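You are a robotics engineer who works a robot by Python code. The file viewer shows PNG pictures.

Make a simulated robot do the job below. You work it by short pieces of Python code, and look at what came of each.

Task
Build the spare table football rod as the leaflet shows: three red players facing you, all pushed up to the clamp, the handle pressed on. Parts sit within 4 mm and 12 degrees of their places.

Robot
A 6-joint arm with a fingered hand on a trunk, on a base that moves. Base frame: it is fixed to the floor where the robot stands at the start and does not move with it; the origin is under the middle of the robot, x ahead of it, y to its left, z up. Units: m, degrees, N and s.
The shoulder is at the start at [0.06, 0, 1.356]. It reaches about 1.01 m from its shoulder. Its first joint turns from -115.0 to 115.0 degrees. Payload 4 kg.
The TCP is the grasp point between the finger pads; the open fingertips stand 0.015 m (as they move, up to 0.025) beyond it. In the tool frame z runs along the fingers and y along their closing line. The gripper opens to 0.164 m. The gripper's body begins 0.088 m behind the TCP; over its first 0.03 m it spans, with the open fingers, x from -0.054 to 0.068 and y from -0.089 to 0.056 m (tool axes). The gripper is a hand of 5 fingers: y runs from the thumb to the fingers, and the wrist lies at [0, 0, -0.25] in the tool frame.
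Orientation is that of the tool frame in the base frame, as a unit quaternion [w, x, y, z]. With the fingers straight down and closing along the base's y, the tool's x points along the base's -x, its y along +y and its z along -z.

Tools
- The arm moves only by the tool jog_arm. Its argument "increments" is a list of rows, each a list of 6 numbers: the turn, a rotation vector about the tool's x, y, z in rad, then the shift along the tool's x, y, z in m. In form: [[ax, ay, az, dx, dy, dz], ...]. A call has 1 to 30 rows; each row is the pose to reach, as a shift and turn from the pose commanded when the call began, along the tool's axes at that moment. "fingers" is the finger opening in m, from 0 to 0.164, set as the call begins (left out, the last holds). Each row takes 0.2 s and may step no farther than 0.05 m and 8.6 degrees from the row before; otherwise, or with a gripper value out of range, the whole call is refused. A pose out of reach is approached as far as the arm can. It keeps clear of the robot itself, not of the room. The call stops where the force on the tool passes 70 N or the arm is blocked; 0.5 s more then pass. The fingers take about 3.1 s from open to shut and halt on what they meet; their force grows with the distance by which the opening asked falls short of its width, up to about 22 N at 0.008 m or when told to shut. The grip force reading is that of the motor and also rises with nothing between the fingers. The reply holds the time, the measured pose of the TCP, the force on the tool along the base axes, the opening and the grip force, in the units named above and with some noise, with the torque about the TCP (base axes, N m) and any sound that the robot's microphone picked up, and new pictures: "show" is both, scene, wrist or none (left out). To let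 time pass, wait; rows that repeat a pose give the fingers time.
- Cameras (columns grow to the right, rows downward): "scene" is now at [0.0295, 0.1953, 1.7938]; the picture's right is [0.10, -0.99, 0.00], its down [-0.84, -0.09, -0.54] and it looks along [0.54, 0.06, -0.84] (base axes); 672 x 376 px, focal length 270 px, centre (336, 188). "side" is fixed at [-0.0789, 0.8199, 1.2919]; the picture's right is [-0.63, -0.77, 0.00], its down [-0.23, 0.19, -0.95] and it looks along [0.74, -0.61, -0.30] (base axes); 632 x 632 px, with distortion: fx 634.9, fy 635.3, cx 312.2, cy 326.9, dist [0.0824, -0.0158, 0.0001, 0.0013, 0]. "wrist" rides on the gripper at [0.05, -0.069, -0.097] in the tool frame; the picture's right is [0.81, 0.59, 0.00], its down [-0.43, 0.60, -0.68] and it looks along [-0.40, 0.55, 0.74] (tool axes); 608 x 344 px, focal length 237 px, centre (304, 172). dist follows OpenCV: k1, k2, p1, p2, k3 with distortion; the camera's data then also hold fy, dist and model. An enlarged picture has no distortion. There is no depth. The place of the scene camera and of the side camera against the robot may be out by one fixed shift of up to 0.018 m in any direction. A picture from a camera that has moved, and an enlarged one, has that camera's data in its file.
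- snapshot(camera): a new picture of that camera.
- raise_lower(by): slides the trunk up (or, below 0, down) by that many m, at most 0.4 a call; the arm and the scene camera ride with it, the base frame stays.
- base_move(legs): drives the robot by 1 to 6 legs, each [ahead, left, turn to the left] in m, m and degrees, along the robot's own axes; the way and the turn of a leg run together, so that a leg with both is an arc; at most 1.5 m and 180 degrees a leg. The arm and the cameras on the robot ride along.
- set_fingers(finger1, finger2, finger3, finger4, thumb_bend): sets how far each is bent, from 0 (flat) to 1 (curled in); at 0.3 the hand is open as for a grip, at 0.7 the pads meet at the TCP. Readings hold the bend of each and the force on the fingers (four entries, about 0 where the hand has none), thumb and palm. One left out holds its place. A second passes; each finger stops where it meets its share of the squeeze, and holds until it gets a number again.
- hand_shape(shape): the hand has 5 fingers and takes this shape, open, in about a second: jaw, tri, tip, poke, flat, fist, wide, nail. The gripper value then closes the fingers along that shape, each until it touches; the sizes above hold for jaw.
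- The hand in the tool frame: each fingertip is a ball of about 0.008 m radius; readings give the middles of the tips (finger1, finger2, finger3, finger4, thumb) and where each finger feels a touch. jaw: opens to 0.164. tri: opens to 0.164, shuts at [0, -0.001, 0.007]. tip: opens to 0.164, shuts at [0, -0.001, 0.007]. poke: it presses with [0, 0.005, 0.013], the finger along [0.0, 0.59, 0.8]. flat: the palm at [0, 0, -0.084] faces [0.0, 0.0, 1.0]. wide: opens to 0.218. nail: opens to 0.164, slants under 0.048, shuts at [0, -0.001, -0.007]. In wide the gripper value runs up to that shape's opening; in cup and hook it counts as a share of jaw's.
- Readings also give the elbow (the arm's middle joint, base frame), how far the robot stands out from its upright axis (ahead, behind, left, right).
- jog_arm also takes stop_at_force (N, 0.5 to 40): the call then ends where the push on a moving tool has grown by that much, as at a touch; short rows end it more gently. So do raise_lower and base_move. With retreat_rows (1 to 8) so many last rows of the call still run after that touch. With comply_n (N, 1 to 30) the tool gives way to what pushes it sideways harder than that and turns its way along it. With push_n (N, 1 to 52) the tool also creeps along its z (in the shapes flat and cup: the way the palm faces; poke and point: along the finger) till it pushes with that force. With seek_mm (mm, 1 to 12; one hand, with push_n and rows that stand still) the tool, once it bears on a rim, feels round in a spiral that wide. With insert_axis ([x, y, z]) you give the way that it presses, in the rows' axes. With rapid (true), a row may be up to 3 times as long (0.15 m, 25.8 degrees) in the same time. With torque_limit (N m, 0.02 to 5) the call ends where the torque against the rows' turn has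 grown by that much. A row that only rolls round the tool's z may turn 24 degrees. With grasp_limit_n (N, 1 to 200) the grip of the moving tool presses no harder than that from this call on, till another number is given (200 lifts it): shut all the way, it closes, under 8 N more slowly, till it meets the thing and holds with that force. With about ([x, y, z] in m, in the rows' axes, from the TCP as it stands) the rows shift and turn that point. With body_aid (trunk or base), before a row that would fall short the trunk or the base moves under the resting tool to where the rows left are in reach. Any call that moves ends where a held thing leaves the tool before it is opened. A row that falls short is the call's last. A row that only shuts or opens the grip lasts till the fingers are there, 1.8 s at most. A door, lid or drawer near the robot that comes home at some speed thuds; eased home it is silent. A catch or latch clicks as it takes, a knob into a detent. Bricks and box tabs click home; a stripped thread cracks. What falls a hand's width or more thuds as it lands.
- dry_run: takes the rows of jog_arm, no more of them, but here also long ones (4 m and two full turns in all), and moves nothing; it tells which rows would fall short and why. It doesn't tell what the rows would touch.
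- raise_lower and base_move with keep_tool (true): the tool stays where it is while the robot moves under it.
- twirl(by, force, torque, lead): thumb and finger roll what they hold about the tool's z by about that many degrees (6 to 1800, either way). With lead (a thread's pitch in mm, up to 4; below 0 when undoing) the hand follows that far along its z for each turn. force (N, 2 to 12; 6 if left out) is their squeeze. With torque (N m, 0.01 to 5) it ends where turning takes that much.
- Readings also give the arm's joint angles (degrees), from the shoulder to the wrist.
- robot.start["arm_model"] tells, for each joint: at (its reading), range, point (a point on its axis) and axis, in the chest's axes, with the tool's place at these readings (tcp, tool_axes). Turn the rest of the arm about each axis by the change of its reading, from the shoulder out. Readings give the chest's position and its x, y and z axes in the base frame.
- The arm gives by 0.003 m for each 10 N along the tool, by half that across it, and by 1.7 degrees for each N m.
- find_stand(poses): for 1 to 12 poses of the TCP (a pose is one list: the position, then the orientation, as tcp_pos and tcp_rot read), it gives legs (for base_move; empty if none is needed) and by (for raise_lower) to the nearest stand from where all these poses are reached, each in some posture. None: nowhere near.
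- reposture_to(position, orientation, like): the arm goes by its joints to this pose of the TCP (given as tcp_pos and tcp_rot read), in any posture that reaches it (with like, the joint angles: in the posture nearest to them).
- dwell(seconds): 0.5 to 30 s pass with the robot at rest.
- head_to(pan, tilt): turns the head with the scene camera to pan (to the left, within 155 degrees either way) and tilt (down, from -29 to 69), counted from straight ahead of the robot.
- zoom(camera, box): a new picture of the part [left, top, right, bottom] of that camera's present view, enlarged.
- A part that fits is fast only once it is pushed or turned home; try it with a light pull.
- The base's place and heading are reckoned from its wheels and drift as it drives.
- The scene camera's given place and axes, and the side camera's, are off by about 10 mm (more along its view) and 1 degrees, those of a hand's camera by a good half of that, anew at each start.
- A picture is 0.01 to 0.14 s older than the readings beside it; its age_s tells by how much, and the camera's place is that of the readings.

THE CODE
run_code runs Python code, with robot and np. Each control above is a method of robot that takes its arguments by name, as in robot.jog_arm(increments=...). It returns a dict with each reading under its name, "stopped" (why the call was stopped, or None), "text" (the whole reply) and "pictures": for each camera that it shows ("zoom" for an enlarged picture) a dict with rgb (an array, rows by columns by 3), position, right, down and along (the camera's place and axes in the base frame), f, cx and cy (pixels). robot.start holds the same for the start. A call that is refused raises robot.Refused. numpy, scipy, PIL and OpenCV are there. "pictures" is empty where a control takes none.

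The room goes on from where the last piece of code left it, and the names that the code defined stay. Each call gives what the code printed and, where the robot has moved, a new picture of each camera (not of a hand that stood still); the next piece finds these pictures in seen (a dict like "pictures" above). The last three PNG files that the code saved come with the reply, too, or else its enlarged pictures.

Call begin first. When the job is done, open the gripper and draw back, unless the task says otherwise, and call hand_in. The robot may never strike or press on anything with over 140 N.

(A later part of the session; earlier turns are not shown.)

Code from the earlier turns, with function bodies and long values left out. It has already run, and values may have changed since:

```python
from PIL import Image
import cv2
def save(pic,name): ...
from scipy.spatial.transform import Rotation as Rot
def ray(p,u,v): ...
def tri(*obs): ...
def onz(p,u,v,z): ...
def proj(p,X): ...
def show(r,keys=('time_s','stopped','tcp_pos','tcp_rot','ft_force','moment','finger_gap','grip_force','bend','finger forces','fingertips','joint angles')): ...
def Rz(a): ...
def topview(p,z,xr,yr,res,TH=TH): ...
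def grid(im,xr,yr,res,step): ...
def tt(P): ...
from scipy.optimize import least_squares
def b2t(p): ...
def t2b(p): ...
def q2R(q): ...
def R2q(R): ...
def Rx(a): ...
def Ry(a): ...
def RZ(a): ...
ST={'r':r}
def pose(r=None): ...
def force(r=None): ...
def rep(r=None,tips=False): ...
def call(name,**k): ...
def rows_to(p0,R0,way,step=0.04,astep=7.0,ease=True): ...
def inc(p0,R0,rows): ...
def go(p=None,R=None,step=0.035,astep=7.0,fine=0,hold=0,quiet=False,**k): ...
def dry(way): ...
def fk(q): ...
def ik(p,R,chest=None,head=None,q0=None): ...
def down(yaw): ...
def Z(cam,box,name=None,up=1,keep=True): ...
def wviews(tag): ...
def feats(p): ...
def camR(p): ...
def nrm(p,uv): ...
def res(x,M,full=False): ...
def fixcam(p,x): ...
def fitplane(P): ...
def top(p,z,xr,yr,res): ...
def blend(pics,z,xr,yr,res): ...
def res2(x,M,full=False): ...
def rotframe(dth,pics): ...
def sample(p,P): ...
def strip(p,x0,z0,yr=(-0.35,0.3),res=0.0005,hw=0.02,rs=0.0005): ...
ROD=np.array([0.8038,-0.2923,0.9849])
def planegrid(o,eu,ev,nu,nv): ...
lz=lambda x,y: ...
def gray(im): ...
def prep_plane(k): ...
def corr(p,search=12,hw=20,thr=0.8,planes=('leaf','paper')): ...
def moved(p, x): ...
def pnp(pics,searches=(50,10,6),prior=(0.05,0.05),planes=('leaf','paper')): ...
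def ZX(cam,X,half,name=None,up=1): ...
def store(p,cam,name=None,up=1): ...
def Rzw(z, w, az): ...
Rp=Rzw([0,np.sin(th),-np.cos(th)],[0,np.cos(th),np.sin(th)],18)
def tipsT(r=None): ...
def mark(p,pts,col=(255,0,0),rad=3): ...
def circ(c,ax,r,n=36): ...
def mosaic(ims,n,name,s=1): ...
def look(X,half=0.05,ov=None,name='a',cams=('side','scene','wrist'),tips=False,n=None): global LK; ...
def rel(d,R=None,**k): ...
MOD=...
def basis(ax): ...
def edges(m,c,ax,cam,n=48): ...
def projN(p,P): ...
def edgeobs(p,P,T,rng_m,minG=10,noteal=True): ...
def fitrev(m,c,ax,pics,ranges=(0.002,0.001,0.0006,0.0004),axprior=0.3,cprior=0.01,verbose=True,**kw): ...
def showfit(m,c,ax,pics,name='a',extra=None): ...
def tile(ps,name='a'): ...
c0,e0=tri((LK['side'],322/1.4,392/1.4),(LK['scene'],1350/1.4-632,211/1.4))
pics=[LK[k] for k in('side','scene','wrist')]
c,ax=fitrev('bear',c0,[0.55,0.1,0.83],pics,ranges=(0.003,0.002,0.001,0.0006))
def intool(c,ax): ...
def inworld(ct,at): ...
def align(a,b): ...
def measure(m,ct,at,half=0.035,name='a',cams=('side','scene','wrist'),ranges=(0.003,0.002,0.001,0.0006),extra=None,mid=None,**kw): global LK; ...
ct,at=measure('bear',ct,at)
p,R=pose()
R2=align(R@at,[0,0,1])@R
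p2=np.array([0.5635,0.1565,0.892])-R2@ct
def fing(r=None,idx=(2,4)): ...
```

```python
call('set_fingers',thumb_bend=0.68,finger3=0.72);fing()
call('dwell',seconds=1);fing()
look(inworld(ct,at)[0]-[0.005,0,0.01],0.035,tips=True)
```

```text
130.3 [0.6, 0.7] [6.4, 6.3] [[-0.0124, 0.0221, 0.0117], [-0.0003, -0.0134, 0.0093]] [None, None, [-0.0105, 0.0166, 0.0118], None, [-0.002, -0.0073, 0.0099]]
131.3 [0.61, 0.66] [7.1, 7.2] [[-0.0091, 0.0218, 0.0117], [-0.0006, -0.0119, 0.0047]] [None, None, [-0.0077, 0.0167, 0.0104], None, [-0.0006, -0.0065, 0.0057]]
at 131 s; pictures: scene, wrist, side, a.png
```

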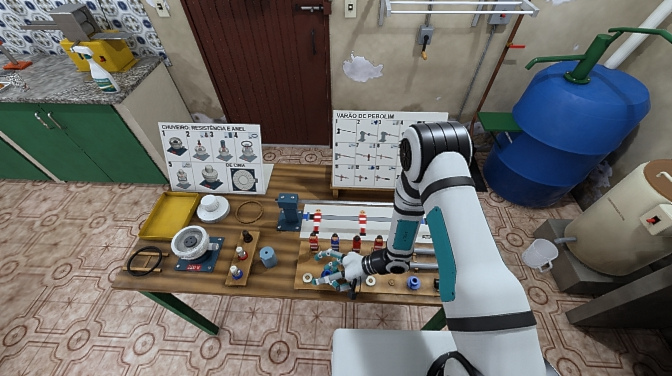

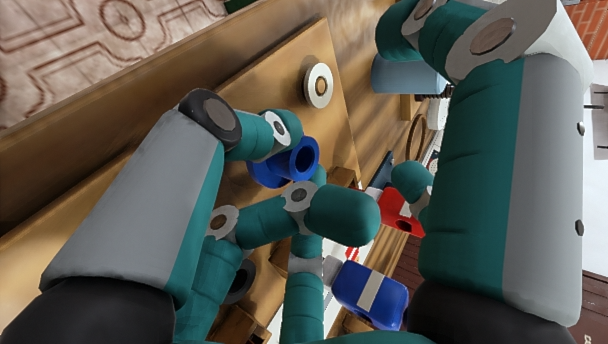

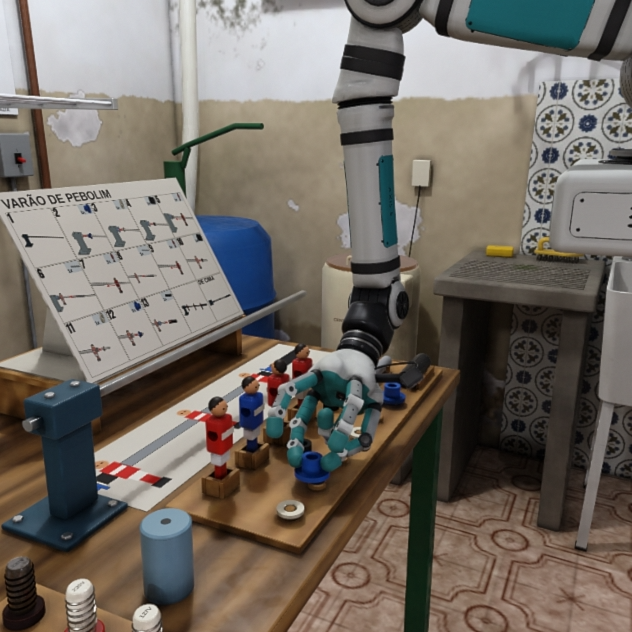

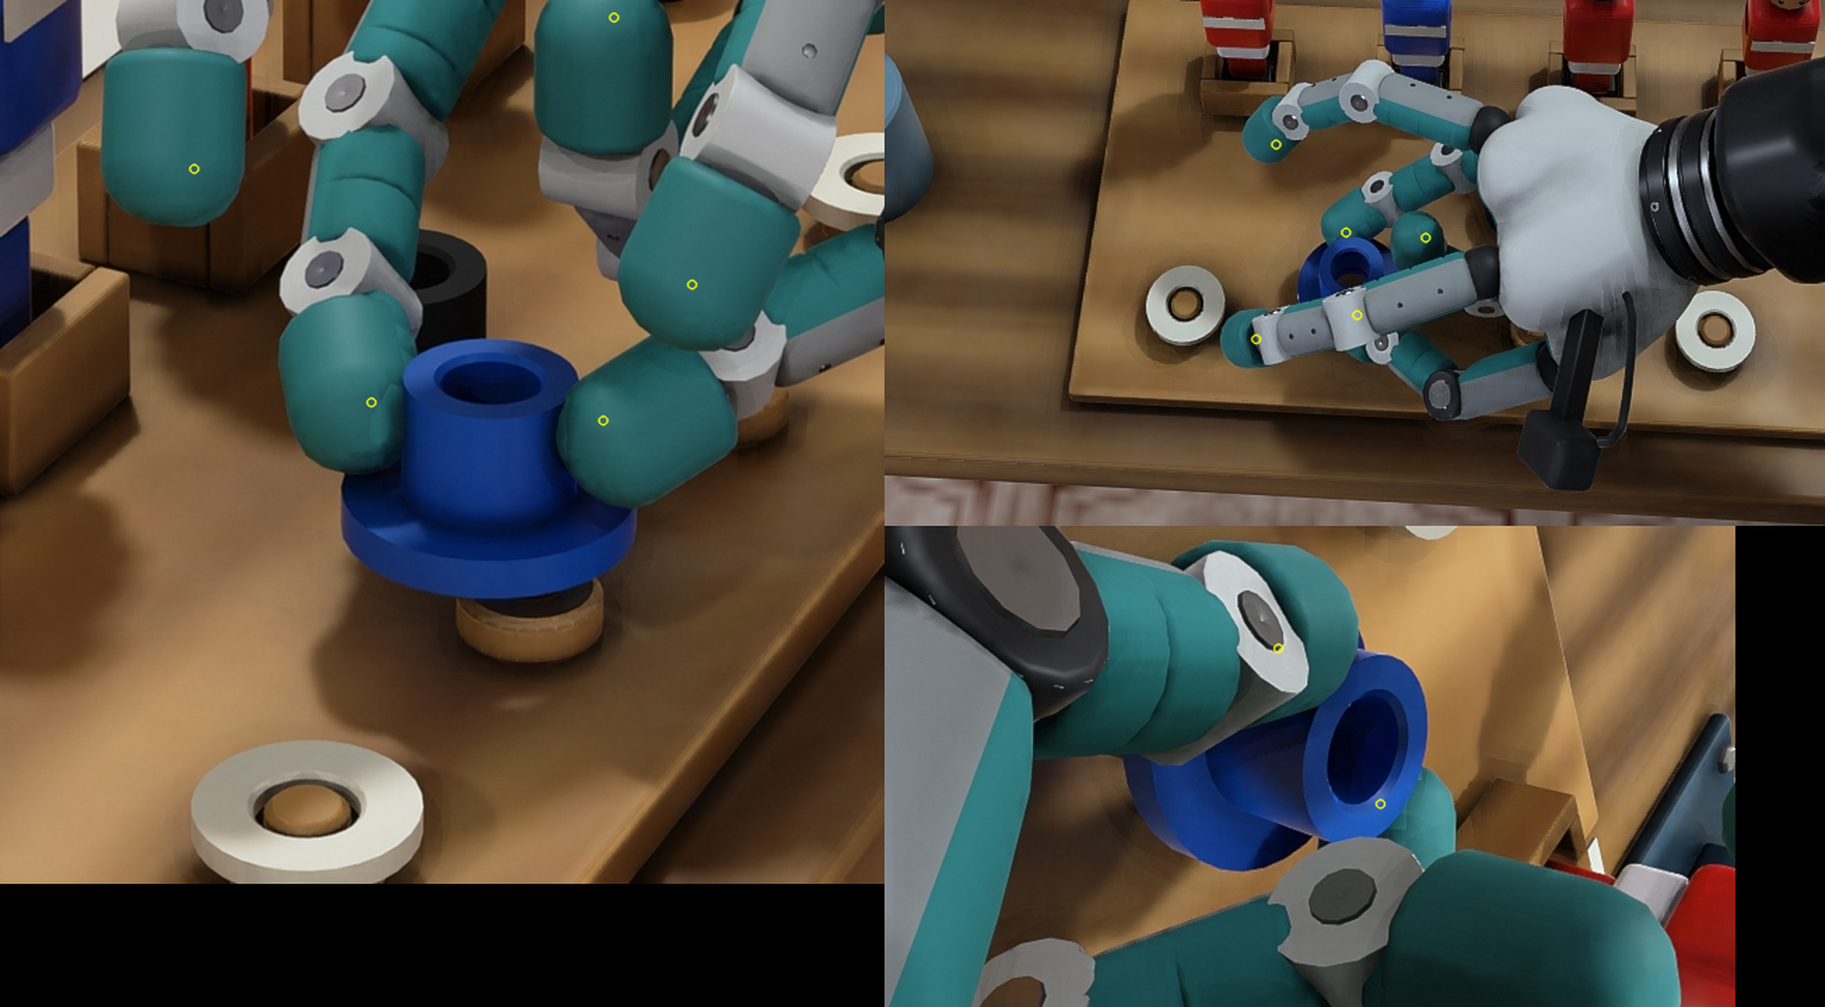

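```python
for i in range(3): call('dwell',seconds=1);fing()
c0,e0=tri((LK['side'],491/1.4,378/1.4),(LK['wrist'],1364/1.4-632,747/1.4-376));print(c0,e0)
ct,at=intool(c0,np.array([0,0,1.]))
ct,at=measure('bear',ct,at,name='b')
def place(ct,c,R): return np.array(c)-R@ct
c,ax=inworld(ct,at);R1=Rx(-25)@pose()[1]
go(place(ct,c+[0,0,0.006],pose()[1]),step=0.003);fing()
go(place(ct,c+[0,0,0.006],R1),R1,astep=3);fing()
call('dwell',seconds=1);fing()
ct,at=measure('bear',ct,at)
```

```text
132.3 [0.59, 0.68] [7.5, 7.6] [[-0.0083, 0.0268, 0.012], [-0.0004, -0.0078, 0.005]] [None, None, [-0.0071, 0.0209, 0.0099], None, [-0.0018, -0.0031, 0.0059]]
133.3 [0.59, 0.68] [7.6, 7.5] [[-0.0083, 0.0268, 0.012], [-0.0004, -0.0078, 0.005]] [None, None, [-0.0076, 0.0213, 0.0104], None, [-0.0009, -0.0029, 0.0057]]
134.3 [0.59, 0.68] [7.6, 7.7] [[-0.0083, 0.0268, 0.012], [-0.0004, -0.0078, 0.005]] [None, None, [-0.007, 0.0207, 0.0103], None, [-0.0016, -0.0032, 0.0064]]
[0.5695 0.1587 0.9021] [0.0002, 0.0002]
fit [0.5701 0.1582 0.9031] [ 0.0652 -0.0397  0.9971] n [59, 72, 45] med 0.248
in tool [-0.0008  0.0068  0.0033] [ 0.7302  0.3085 -0.6096] moved mm [ 0.2  0.7 -1. ] deg 4.4
t=135.1 p=[0.5636 0.1558 0.9105] z=[-0.001  0.815 -0.58 ] y=[0.95  0.182 0.255] F=[-0.5  0.3  0.4] M=[-0.01 -0.   -0.05] gap=0.0484 grip=7.5 q=[-7.3, 65.9, 0.0, 119.7, 103.0, 55.7, -115.4]
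  touch: [-, -, [-0.0066, 0.0212, 0.0098], -, [-0.0006, -0.0029, 0.0056]] / joints allow a turn about the tool's z of: [280.0, -50.0]
135.1 [0.59, 0.68] [7.6, 7.6] [[-0.0083, 0.0268, 0.012], [-0.0004, -0.0078, 0.005]] [None, None, [-0.0066, 0.0212, 0.0098], None, [-0.0006, -0.0029, 0.0056]]
t=137.2 p=[0.5642 0.1544 0.9131] z=[-0.005  0.499 -0.866] y=[0.95  0.273 0.152] F=[-0.5  0.4  0.6] M=[-0.01 -0.02 -0.04] gap=0.0484 grip=7.7 q=[-19.7, 53.6, 0.0, 124.7, 108.7, 29.5, -105.1]
  touch: [-, -, [-0.0075, 0.0207, 0.0097], -, [-0.0008, -0.0029, 0.006]] / joints allow a turn about the tool's z of: [270.0, -70.0]
137.2 [0.59, 0.68] [7.6, 7.6] [[-0.0083, 0.0268, 0.012], [-0.0004, -0.0078, 0.005]] [None, None, [-0.0075, 0.0207, 0.0097], None, [-0.0008, -0.0029, 0.006]]
138.2 [0.59, 0.68] [7.6, 7.6] [[-0.0083, 0.0268, 0.012], [-0.0004, -0.0078, 0.005]] [None, None, [-0.0069, 0.0206, 0.0099], None, [-0.0014, -0.003, 0.0059]]
fit [0.571  0.1565 0.9105] [-0.048   0.3065  0.9507] n [48, 45, 57] med 0.198
in tool [-0.0011  0.0064  0.0029] [ 0.7188  0.1813 -0.6711] moved mm [-0.3 -0.4 -0.4] deg 8.1
at 138 s; pictures: scene, wrist, side, b.png, a.png
```

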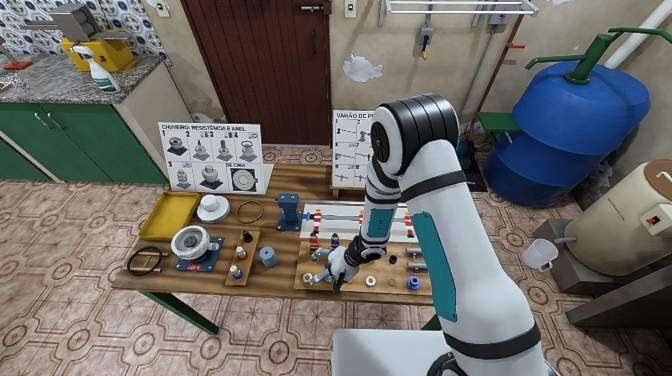

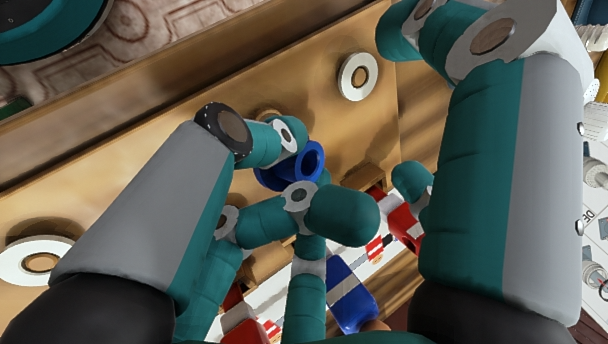

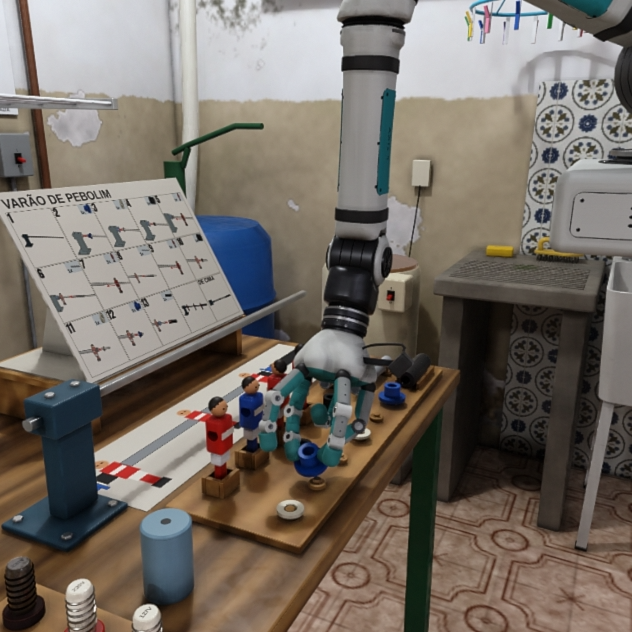

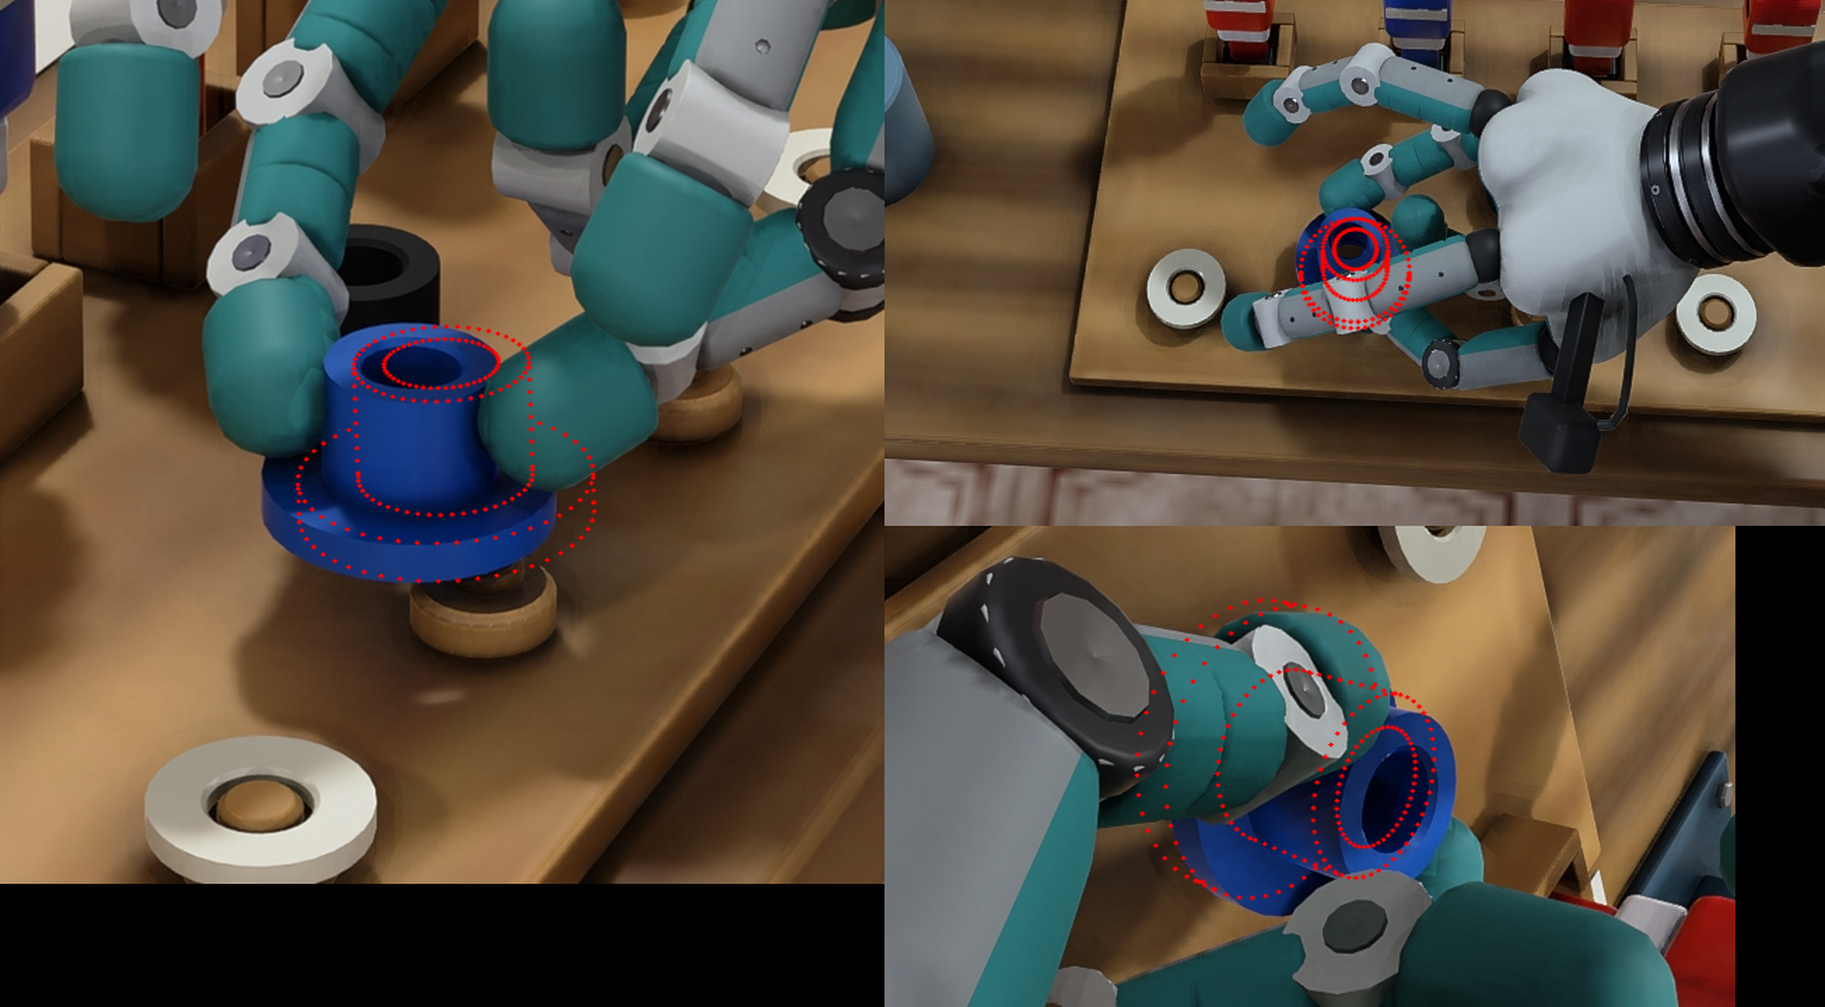

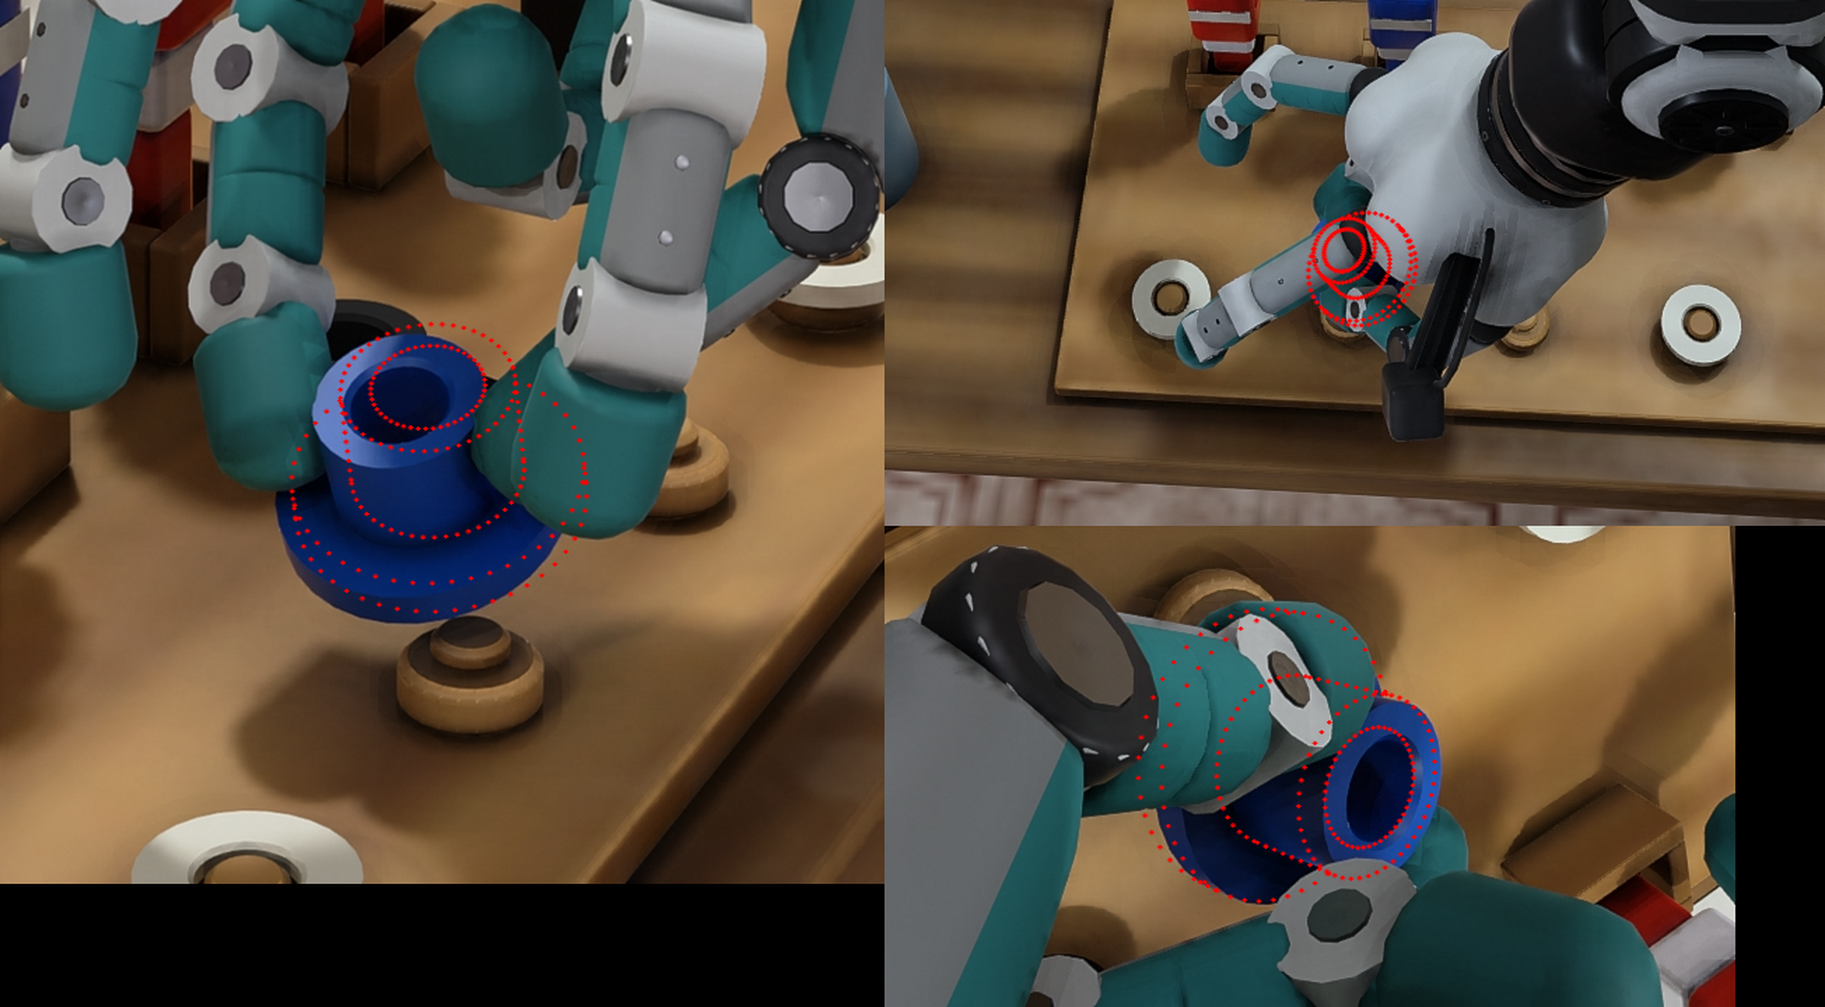

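```python
def gradim(p,sig):
    key='grad%d'%int(sig*10)
    if key not in p:
        I=cv2.GaussianBlur(np.sqrt(p['rgb'].astype(np.float32))*16,(0,0),1.0);gx=cv2.Sobel(I,cv2.CV_32F,1,0)/4;gy=cv2.Sobel(I,cv2.CV_32F,0,1)/4
        m=np.sqrt((gx**2+gy**2).sum(-1))+1e-6;w=np.clip((m-4)/14,0,1)
        a=((gx*gx).sum(-1)-(gy*gy).sum(-1))/m**2;b=2*(gx*gy).sum(-1)/m**2
        p[key]=cv2.GaussianBlur(np.dstack([w*a,w*b]),(0,0),sig)*sig
    return p[key]
def coarse(edgefn,pics,span=0.006,step=0.001,top=4):
    g=np.arange(-span,span+1e-9,step);D=np.array(np.meshgrid(g,g,g)).reshape(3,-1).T;S=np.zeros(len(D))
    for p in pics:
        P,T=edgefn(p['position']);uv,z=projN(p,P);t=projN(p,P+T*1e-4)[0]-uv;t/=np.linalg.norm(t,axis=1)[:,None]+1e-12
        a=t[:,1]**2-t[:,0]**2;b=-2*t[:,0]*t[:,1];G=gradim(p,max(1.0,round(0.5*step*p['f']/np.median(z),1)))
        U=projN(p,(P[None]+D[:,None]).reshape(-1,3))[0].reshape(len(D),len(P),2)-0.5
        V=cv2.remap(G,U[...,0].astype(np.float32),U[...,1].astype(np.float32),cv2.INTER_LINEAR);S+=np.maximum(V[...,0]*a+V[...,1]*b,0).mean(1)
    return D[np.argmax(S)],S.max()
def measure(m,ct,at,half=0.035,name='a',cams=('side','scene','wrist'),ranges=(0.002,0.001,0.0006),extra=None,mid=None,span=0.006,new=True,tilts=(8,),**kw):
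    global LK
    c,ax=inworld(ct,at);cy=MOD[m]['cyl'];s=(min(k[0] for k in cy)+max(k[1] for k in cy))/2 if mid is None else mid
    if new: LK={k:ZX(k,c+s*ax,half) for k in cams}
    pics=[LK[k] for k in cams]
    if span:
        a,b,_=basis(ax);best=None
        for v in [ax*0]+[np.radians(t)*(a*np.cos(k)+b*np.sin(k)) for t in tilts for k in np.arange(6)*np.pi/3]:
            ax2=Rot.from_rotvec(v).apply(ax);c2=c+s*ax-s*ax2
            d,sc=coarse(lambda cam:edges(MOD[m],c2,ax2,cam),pics,span)
            if best is None or sc>best[0]: best=(sc,c2+d,ax2)
        _,c,ax=best
    c,ax=fitrev(m,c,ax,pics,ranges=ranges,**kw);showfit(m,c,ax,pics,name,extra)
    ct2,at2=intool(c,ax);print('in tool',ct2,at2,'moved mm',((ct2-ct)*1000).round(1),'deg',np.degrees(np.arccos(min(1,at2@at))).round(1))
    return ct2,at2
ct,at=measure('bear',ct,np.array([0.7302,0.3085,-0.6096]),new=False)
```

```text
fit [0.5747 0.1588 0.9086] [0.0152 0.3809 0.9245] n [146, 49, 113] med 0.092
in tool [-0.0012  0.0103  0.0057] [ 0.7479  0.2577 -0.6118] moved mm [-0.1  3.9  2.8] deg 3.1
at 138 s; pictures: a.png
```

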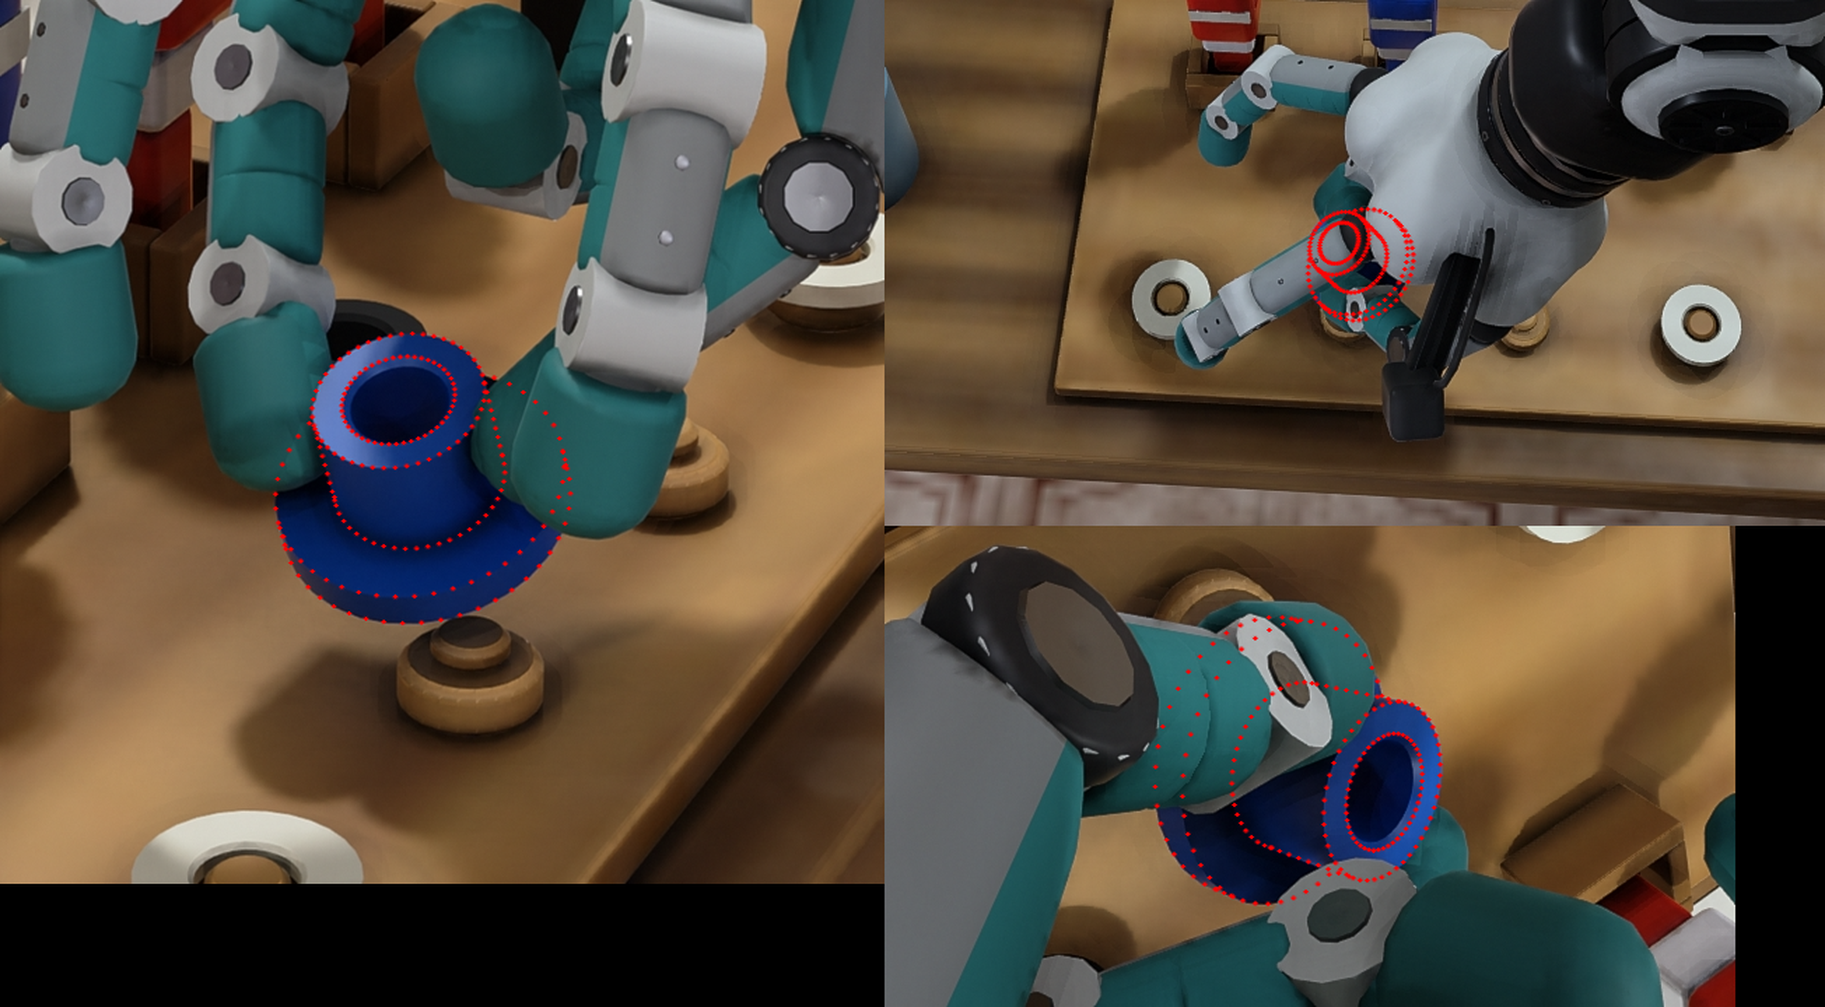

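```python
def checkpath(way,step=0.04,astep=7):
    p0,R0=pose();q=ST['r']['joint angles'];Q=[]
    for p,R in rows_to(p0,R0,way,step,astep):
        q,ok,e=ik(p,R,q0=q);Q.append(q)
        if not ok: print('not ok',p,q,e)
    Q=np.array(Q);print('min',Q.min(0),'max',Q.max(0),'maxstep',np.abs(np.diff(Q,axis=0)).max(0) if len(Q)>1 else 0)
Y=np.array([0,1.,0])
Rt=align(Rx(-90)@Rp@at,Y)@Rx(-90)@Rp
p,R=pose()
way=[(np.array([0.565,0.15,1.08]),R),(np.array([0.66,-0.2,1.09]),Rx(-30)@R),(place(ct,ROD+[0,-0.03,0.10],Rt),Rt)]
checkpath(way)
for p_,R_ in way: go(p_,R_,step=0.025,astep=5);fing()
```

```text
min [-19.6  21.2   0.   95.6 -54.   27.9 -98.8] max [ 14.6  47.8   0.  135.4 102.8  48.4  15. ] maxstep [ 4.1  6.   0.   5.  11.   3.9 10.5]
t=140.1 p=[0.5619 0.1499 1.0775] z=[-0.004  0.5   -0.866] y=[0.951 0.271 0.151] F=[ 0.1 -0.4 -0.6] M=[-0.   -0.01  0.02] gap=0.0484 grip=7.6 q=[-19.1, 23.8, 0.0, 135.9, 74.1, 29.1, -66.4]
  touch: [-, -, [-0.0074, 0.0208, 0.0096], -, [-0.0013, -0.0028, 0.0066]] / joints allow a turn about the tool's z of: [240.0, -100.0]
140.1 [0.59, 0.68] [7.6, 7.6] [[-0.0083, 0.0268, 0.012], [-0.0004, -0.0078, 0.005]] [None, None, [-0.0074, 0.0208, 0.0096], None, [-0.0013, -0.0028, 0.0066]]
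t=143.7 p=[ 0.6619 -0.1983  1.0922] z=[-0.002 -0.004 -1.   ] y=[ 0.948  0.319 -0.003] F=[ 0.7 -0.8  0.8] M=[-0.01  0.02  0.01] gap=0.0484 grip=7.3 q=[14.3, 24.8, 0.0, 121.4, -0.1, 33.6, -30.9]
  touch: [-, -, [-0.0072, 0.0213, 0.0096], -, [-0.0008, -0.0031, 0.006]] / joints allow a turn about the tool's z of: [200.0, -140.0]
143.7 [0.59, 0.68] [7.5, 7.5] [[-0.0083, 0.0268, 0.012], [-0.0004, -0.0078, 0.005]] [None, None, [-0.0072, 0.0213, 0.0096], None, [-0.0008, -0.0031, 0.006]]
t=145.8 p=[ 0.7924 -0.3216  1.0902] z=[ 0.004 -0.607 -0.795] y=[ 0.949  0.253 -0.189] F=[ 0.  -0.4 -0.5] M=[0.   0.   0.02] gap=0.0484 grip=7.5 q=[8.6, 44.7, 0.0, 95.8, -53.6, 48.4, 14.9]
  touch: [-, -, [-0.0069, 0.0215, 0.0096], -, [-0.0013, -0.0022, 0.0057]] / joints allow a turn about the tool's z of: [150.0, -180.0]
145.8 [0.59, 0.68] [7.4, 7.6] [[-0.0083, 0.0268, 0.012], [-0.0004, -0.0078, 0.005]] [None, None, [-0.0069, 0.0215, 0.0096], None, [-0.0013, -0.0022, 0.0057]]
at 146 s; pictures: scene, wrist, side
```

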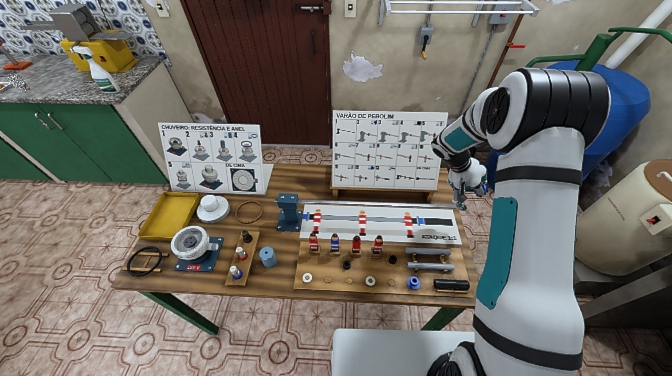

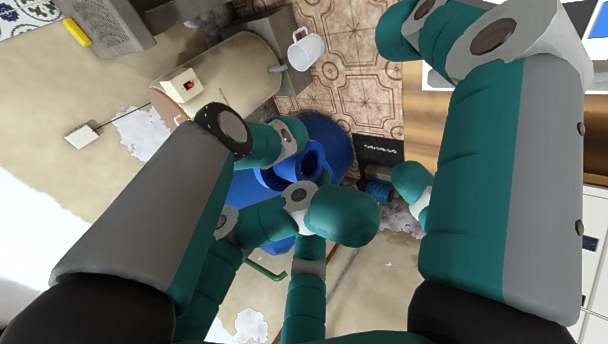

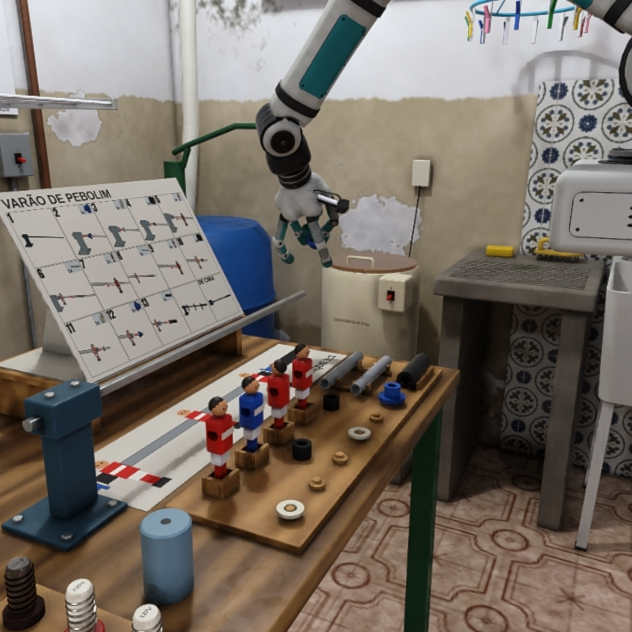

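```python
go(place(ct,ROD+[0,-0.03,0.04],Rt),Rt,step=0.02)
go(place(ct,ROD+[0,-0.03,0.0],Rt),Rt,step=0.005,stop_at_force=4)
go(place(ct,ROD+[0,-0.015,0.0],Rt),Rt,step=0.005,stop_at_force=4);fing()
call('dwell',seconds=0.5)
RODOV=np.vstack([circ(ROD+[0,0.004,0],Y,0.007,20),circ(ROD,Y,0.005,12)])
ct,at=measure('bear',ct,at,extra=RODOV,mid=0.0,span=0.004)
```

```text
t=146.9 p=[ 0.7937 -0.3226  1.0303] z=[ 0.006 -0.616 -0.788] y=[ 0.946  0.259 -0.195] F=[ 0.8 -0.7 -0.2] M=[-0.03 -0.02  0.01] gap=0.0484 grip=7.6 q=[8.3, 52.2, 0.0, 93.2, -58.1, 46.0, 20.6]
  touch: [-, -, [-0.0073, 0.0212, 0.01], -, [-0.001, -0.0027, 0.0064]] / joints allow a turn about the tool's z of: [150.0, -190.0]
t=149.0 p=[ 0.7944 -0.3194  0.9896] z=[ 0.01  -0.616 -0.787] y=[ 0.948  0.256 -0.189] F=[ 0.   0.8 -0.1] M=[-0.    0.01  0.03] gap=0.0484 grip=7.3 q=[8.1, 57.1, 0.0, 91.2, -60.7, 44.4, 24.7]
  touch: [-, -, [-0.0068, 0.0211, 0.0095], -, [-0.0014, -0.0027, 0.0064]] / joints allow a turn about the tool's z of: [150.0, -190.0]
t=149.9 p=[ 0.794  -0.3059  0.9922] z=[ 0.009 -0.61  -0.792] y=[ 0.948  0.257 -0.187] F=[0.3 0.5 0.3] M=[-0.01 -0.    0.  ] gap=0.0484 grip=7.4 q=[6.9, 56.6, 0.0, 91.7, -59.5, 44.6, 24.7]
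  touch: [-, -, [-0.0076, 0.0208, 0.0097], -, [-0.0013, -0.0039, 0.0054]] / joints allow a turn about the tool's z of: [150.0, -190.0]
149.9 [0.59, 0.68] [7.4, 7.5] [[-0.0083, 0.0268, 0.012], [-0.0004, -0.0078, 0.005]] [None, None, [-0.0076, 0.0208, 0.0097], None, [-0.0013, -0.0039, 0.0054]]
fit [ 0.8036 -0.3068  0.9861] [0.0237 0.9996 0.0136] n [34, 101, 97] med 0.18
in tool [-0.      0.0103  0.0052] [ 0.7337  0.2773 -0.6203] moved mm [ 1.2  0.1 -0.5] deg 1.5
at 150 s; pictures: scene, wrist, side, a.png
```

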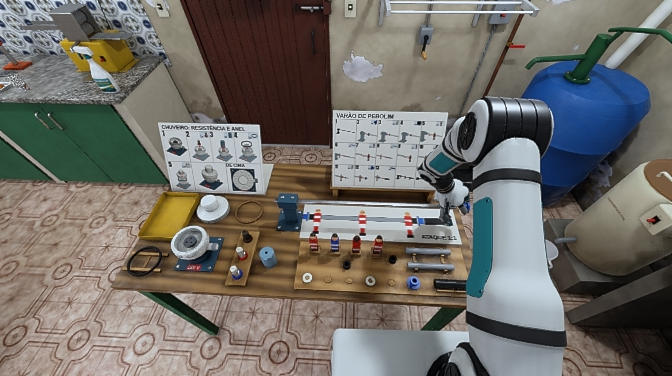

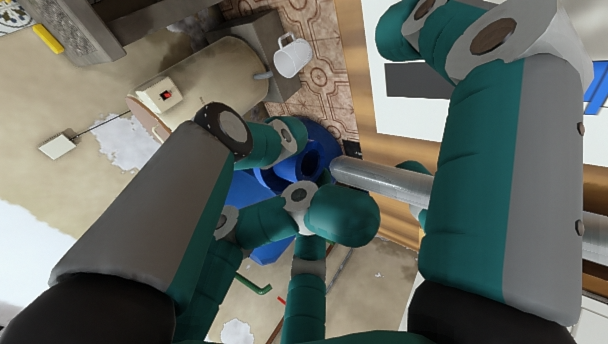

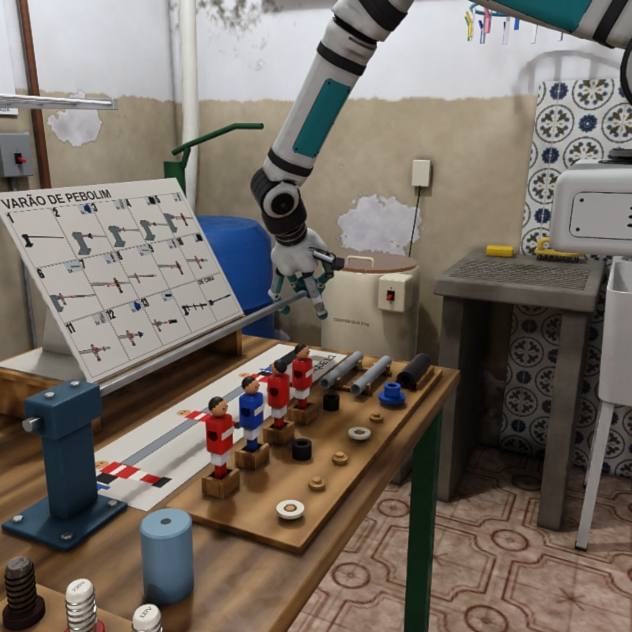

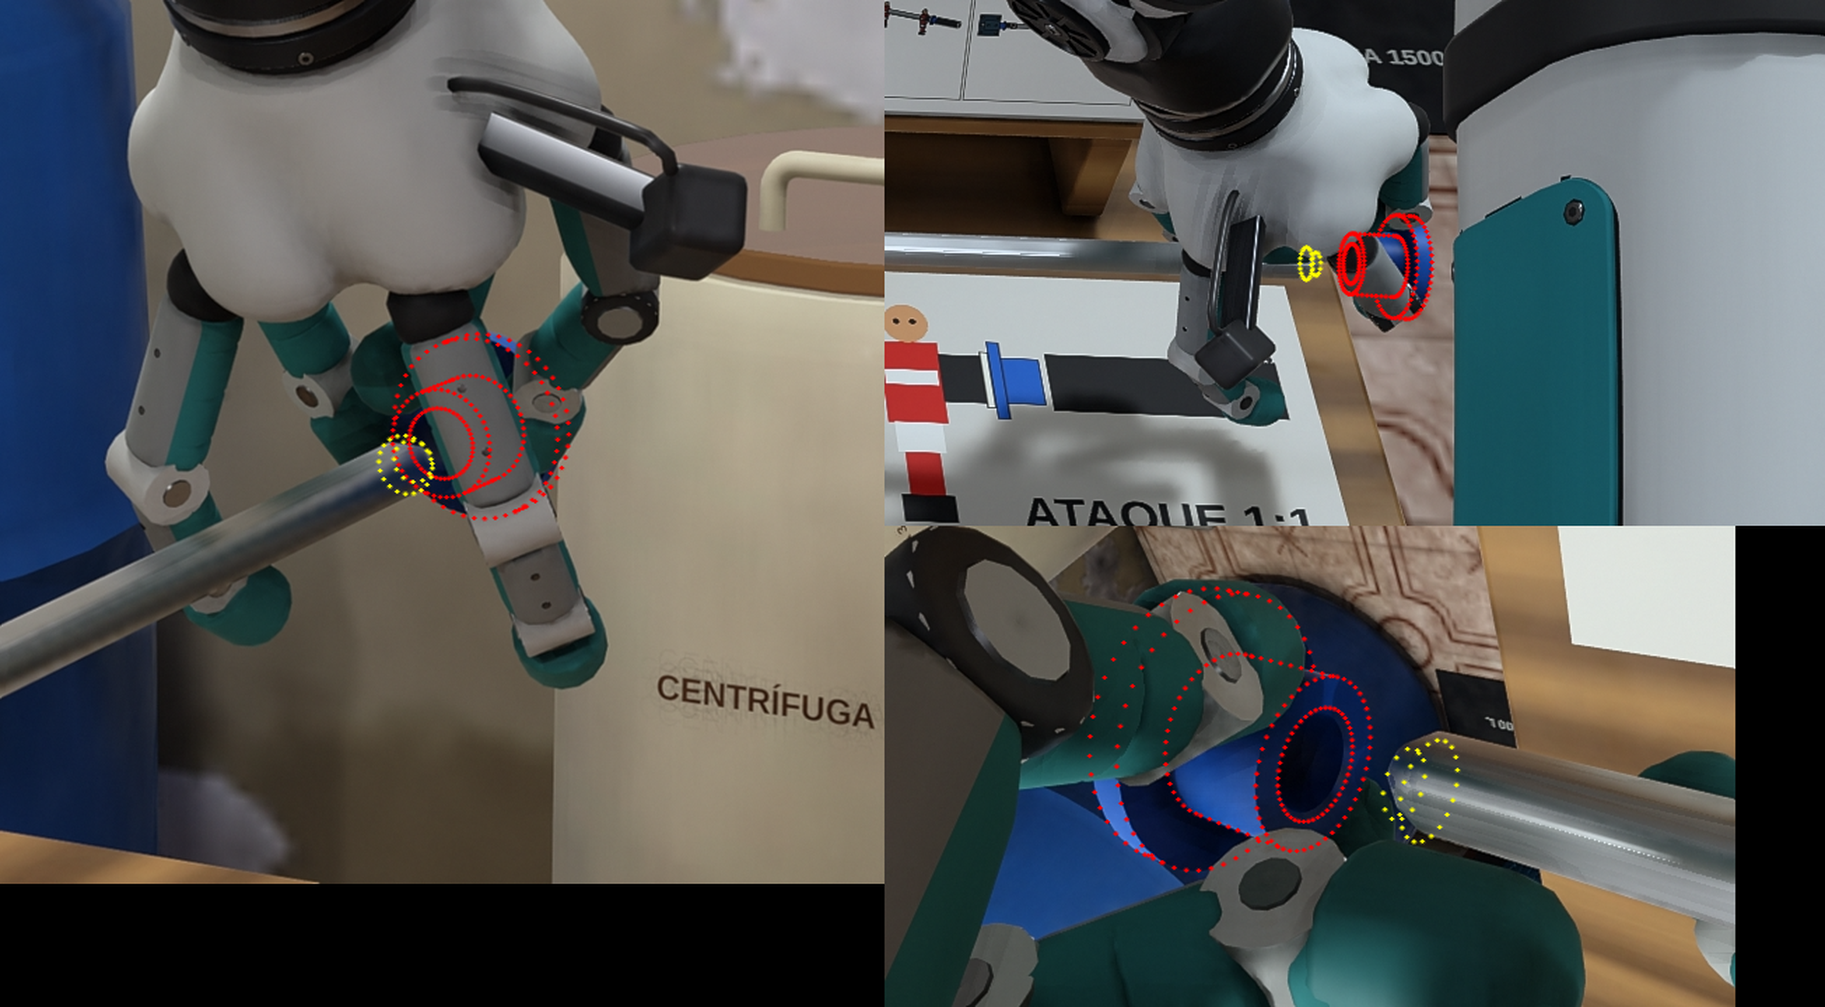

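```python
MOD['rod']=dict(cyl=[(0.005,0.10,0.007)],mouth=[])
def rodedges(cam,y0=0.006,y1=0.10,tip=True):
    d=cam-ROD;d[1]=0;D=np.linalg.norm(d);d/=D;e=np.cross(Y,d);P=[];T=[];R=0.007
    ss=np.arange(y0,y1,0.001)
    for sg in(1,-1):
        rad=d*R/D+sg*e*np.sqrt(1-(R/D)**2);k=R*rad
        if k[2]>0.0052: k=np.array([np.sign(k[0])*0.0047,0,0.0052])
        P.append(ROD+ss[:,None]*Y+k);T.append(np.tile(Y,(len(ss),1)))
    if tip:
        t=np.linspace(0,2*np.pi,40,endpoint=False);rad=np.c_[np.cos(t),0*t,np.sin(t)];tan=np.c_[-np.sin(t),0*t,np.cos(t)]
        k=np.ones(40,bool) if cam[1]<ROD[1] else (rad@d)*np.sign(1)>0.3
        P.append(ROD+0.0049*rad[k]);T.append(tan[k])
    return np.vstack(P),np.vstack(T)
def rodfix(p,y0=0.006,y1=0.10,tip=True,span=0.003,prior=0.001,verbose=True):
    # shift of the camera that brings the rod onto its known place
    P,T=rodedges(p['position'].copy(),y0,y1,tip);d,_=coarse(lambda cam:(P,T),[p],span,0.0005)
    v=ROD+Y*y0-p['position'];v[1]=0;v/=np.linalg.norm(v);d=d-v*(d@v);d[1]=0
    for rg in(0.0015,0.001,0.0006):
        ok,uv,nn,sc=edgeobs(p,P+d,T,rg)
        f=lambda x:np.r_[((projN(p,P[ok]+x)[0]-uv[ok])*nn[ok]).sum(1)/sc*1000,x/prior*0.6]
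        d=least_squares(f,d,loss='cauchy',f_scale=0.3,x_scale=1e-3).x
    if verbose: print('rod seen off by mm',(d*1000).round(2),'n',ok.sum(),'med',np.median(abs(f(d)[:-3])).round(3))
    p['position']=p['position']-d;p['rodfix']=d;return d
d=rodfix(LK['wrist'])
c,ax=inworld(ct,at);c,ax=fitrev('bear',c-d,ax,[LK['wrist']],ranges=(0.001,0.0006),cprior=0.001,axprior=0.03)
print('mouth - rod mm',(c-ROD)*1000)
showfit('bear',c,ax,[LK['wrist']],extra=rodedges(LK['wrist']['position'].copy())[0])
```

```text
rod seen off by mm [ 0.16 -0.67 -1.88] n 74 med 0.059
fit [ 0.8038 -0.3064  0.9876] [0.0072 0.9999 0.0136] n [97] med 0.033
mouth - rod mm [  0.0139 -14.1158   2.7187]
at 150 s; pictures: a.png
```

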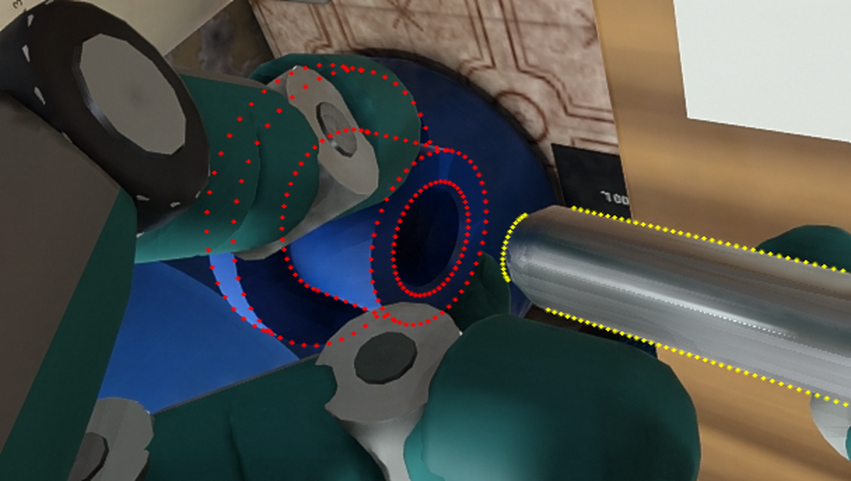

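```python
def relmeas(m,ct,at,half=0.035,mid=0.0,name='a',others=(),y0=0.006,tip=True,span=0.003,axprior=0.03,rspan=0.003,**kw):
    global LK
    call('dwell',seconds=0.5)
    c,ax=inworld(ct,at);LK={k:ZX(k,c+mid*ax,half) for k in tuple(others)+('wrist',)}
    d=rodfix(LK['wrist'],y0=y0,tip=tip,span=rspan);pics=list(LK.values());c=c-d
    if span:
        dd,_=coarse(lambda cam:edges(MOD[m],c,ax,cam),pics,span,0.0005)
        if len(pics)==1:
            v=c-pics[0]['position'];v/=np.linalg.norm(v);dd=dd-v*(dd@v)
        c=c+dd
    c,ax=fitrev(m,c,ax,pics,ranges=(0.001,0.0006),cprior=0.002,axprior=axprior,**kw)
    print('ref - rod mm',((c-ROD)*1000).round(2),'axis',ax)
    tile([mark(mark(p,edges(MOD[m],c,ax,p['position'])[0],rad=1),rodedges(p['position'].copy(),y0,tip=tip)[0],(255,255,0),rad=1) for p in pics],name)
    ct2,at2=intool(c+d,ax);print('in tool',ct2,at2,'moved mm',((ct2-ct)*1000).round(1))
    return ct2,at2,c-ROD
ct,at=intool(c+d,ax)
rel([0,0.009,-0.0027],step=0.004,hold=1)
ct,at,off=relmeas('bear',ct,at,y0=0.008)
```

```text
t=151.5 p=[ 0.7943 -0.2965  0.9878] z=[ 0.009 -0.61  -0.792] y=[ 0.948  0.257 -0.187] F=[-0.2 -0.1  0.3] M=[0.02 0.   0.  ] gap=0.0484 grip=7.2 q=[6.0, 56.9, 0.0, 91.7, -59.2, 44.9, 25.4]
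  touch: [-, -, [-0.0074, 0.0212, 0.0099], -, [-0.0008, -0.0034, 0.0059]] / joints allow a turn about the tool's z of: [140.0, -190.0]
rod seen off by mm [ 0.12 -0.19 -1.69] n 65 med 0.032
fit [ 0.8035 -0.2965  0.9851] [0.0092 0.9999 0.0122] n [98] med 0.044
ref - rod mm [-0.29 -4.24  0.18] axis [0.0092 0.9999 0.0122]
in tool [-0.0004  0.0094  0.0038] [ 0.7394  0.2638 -0.6195] moved mm [-0.2 -1.2 -1.9]
at 152 s; pictures: scene, wrist, side, a.png
```

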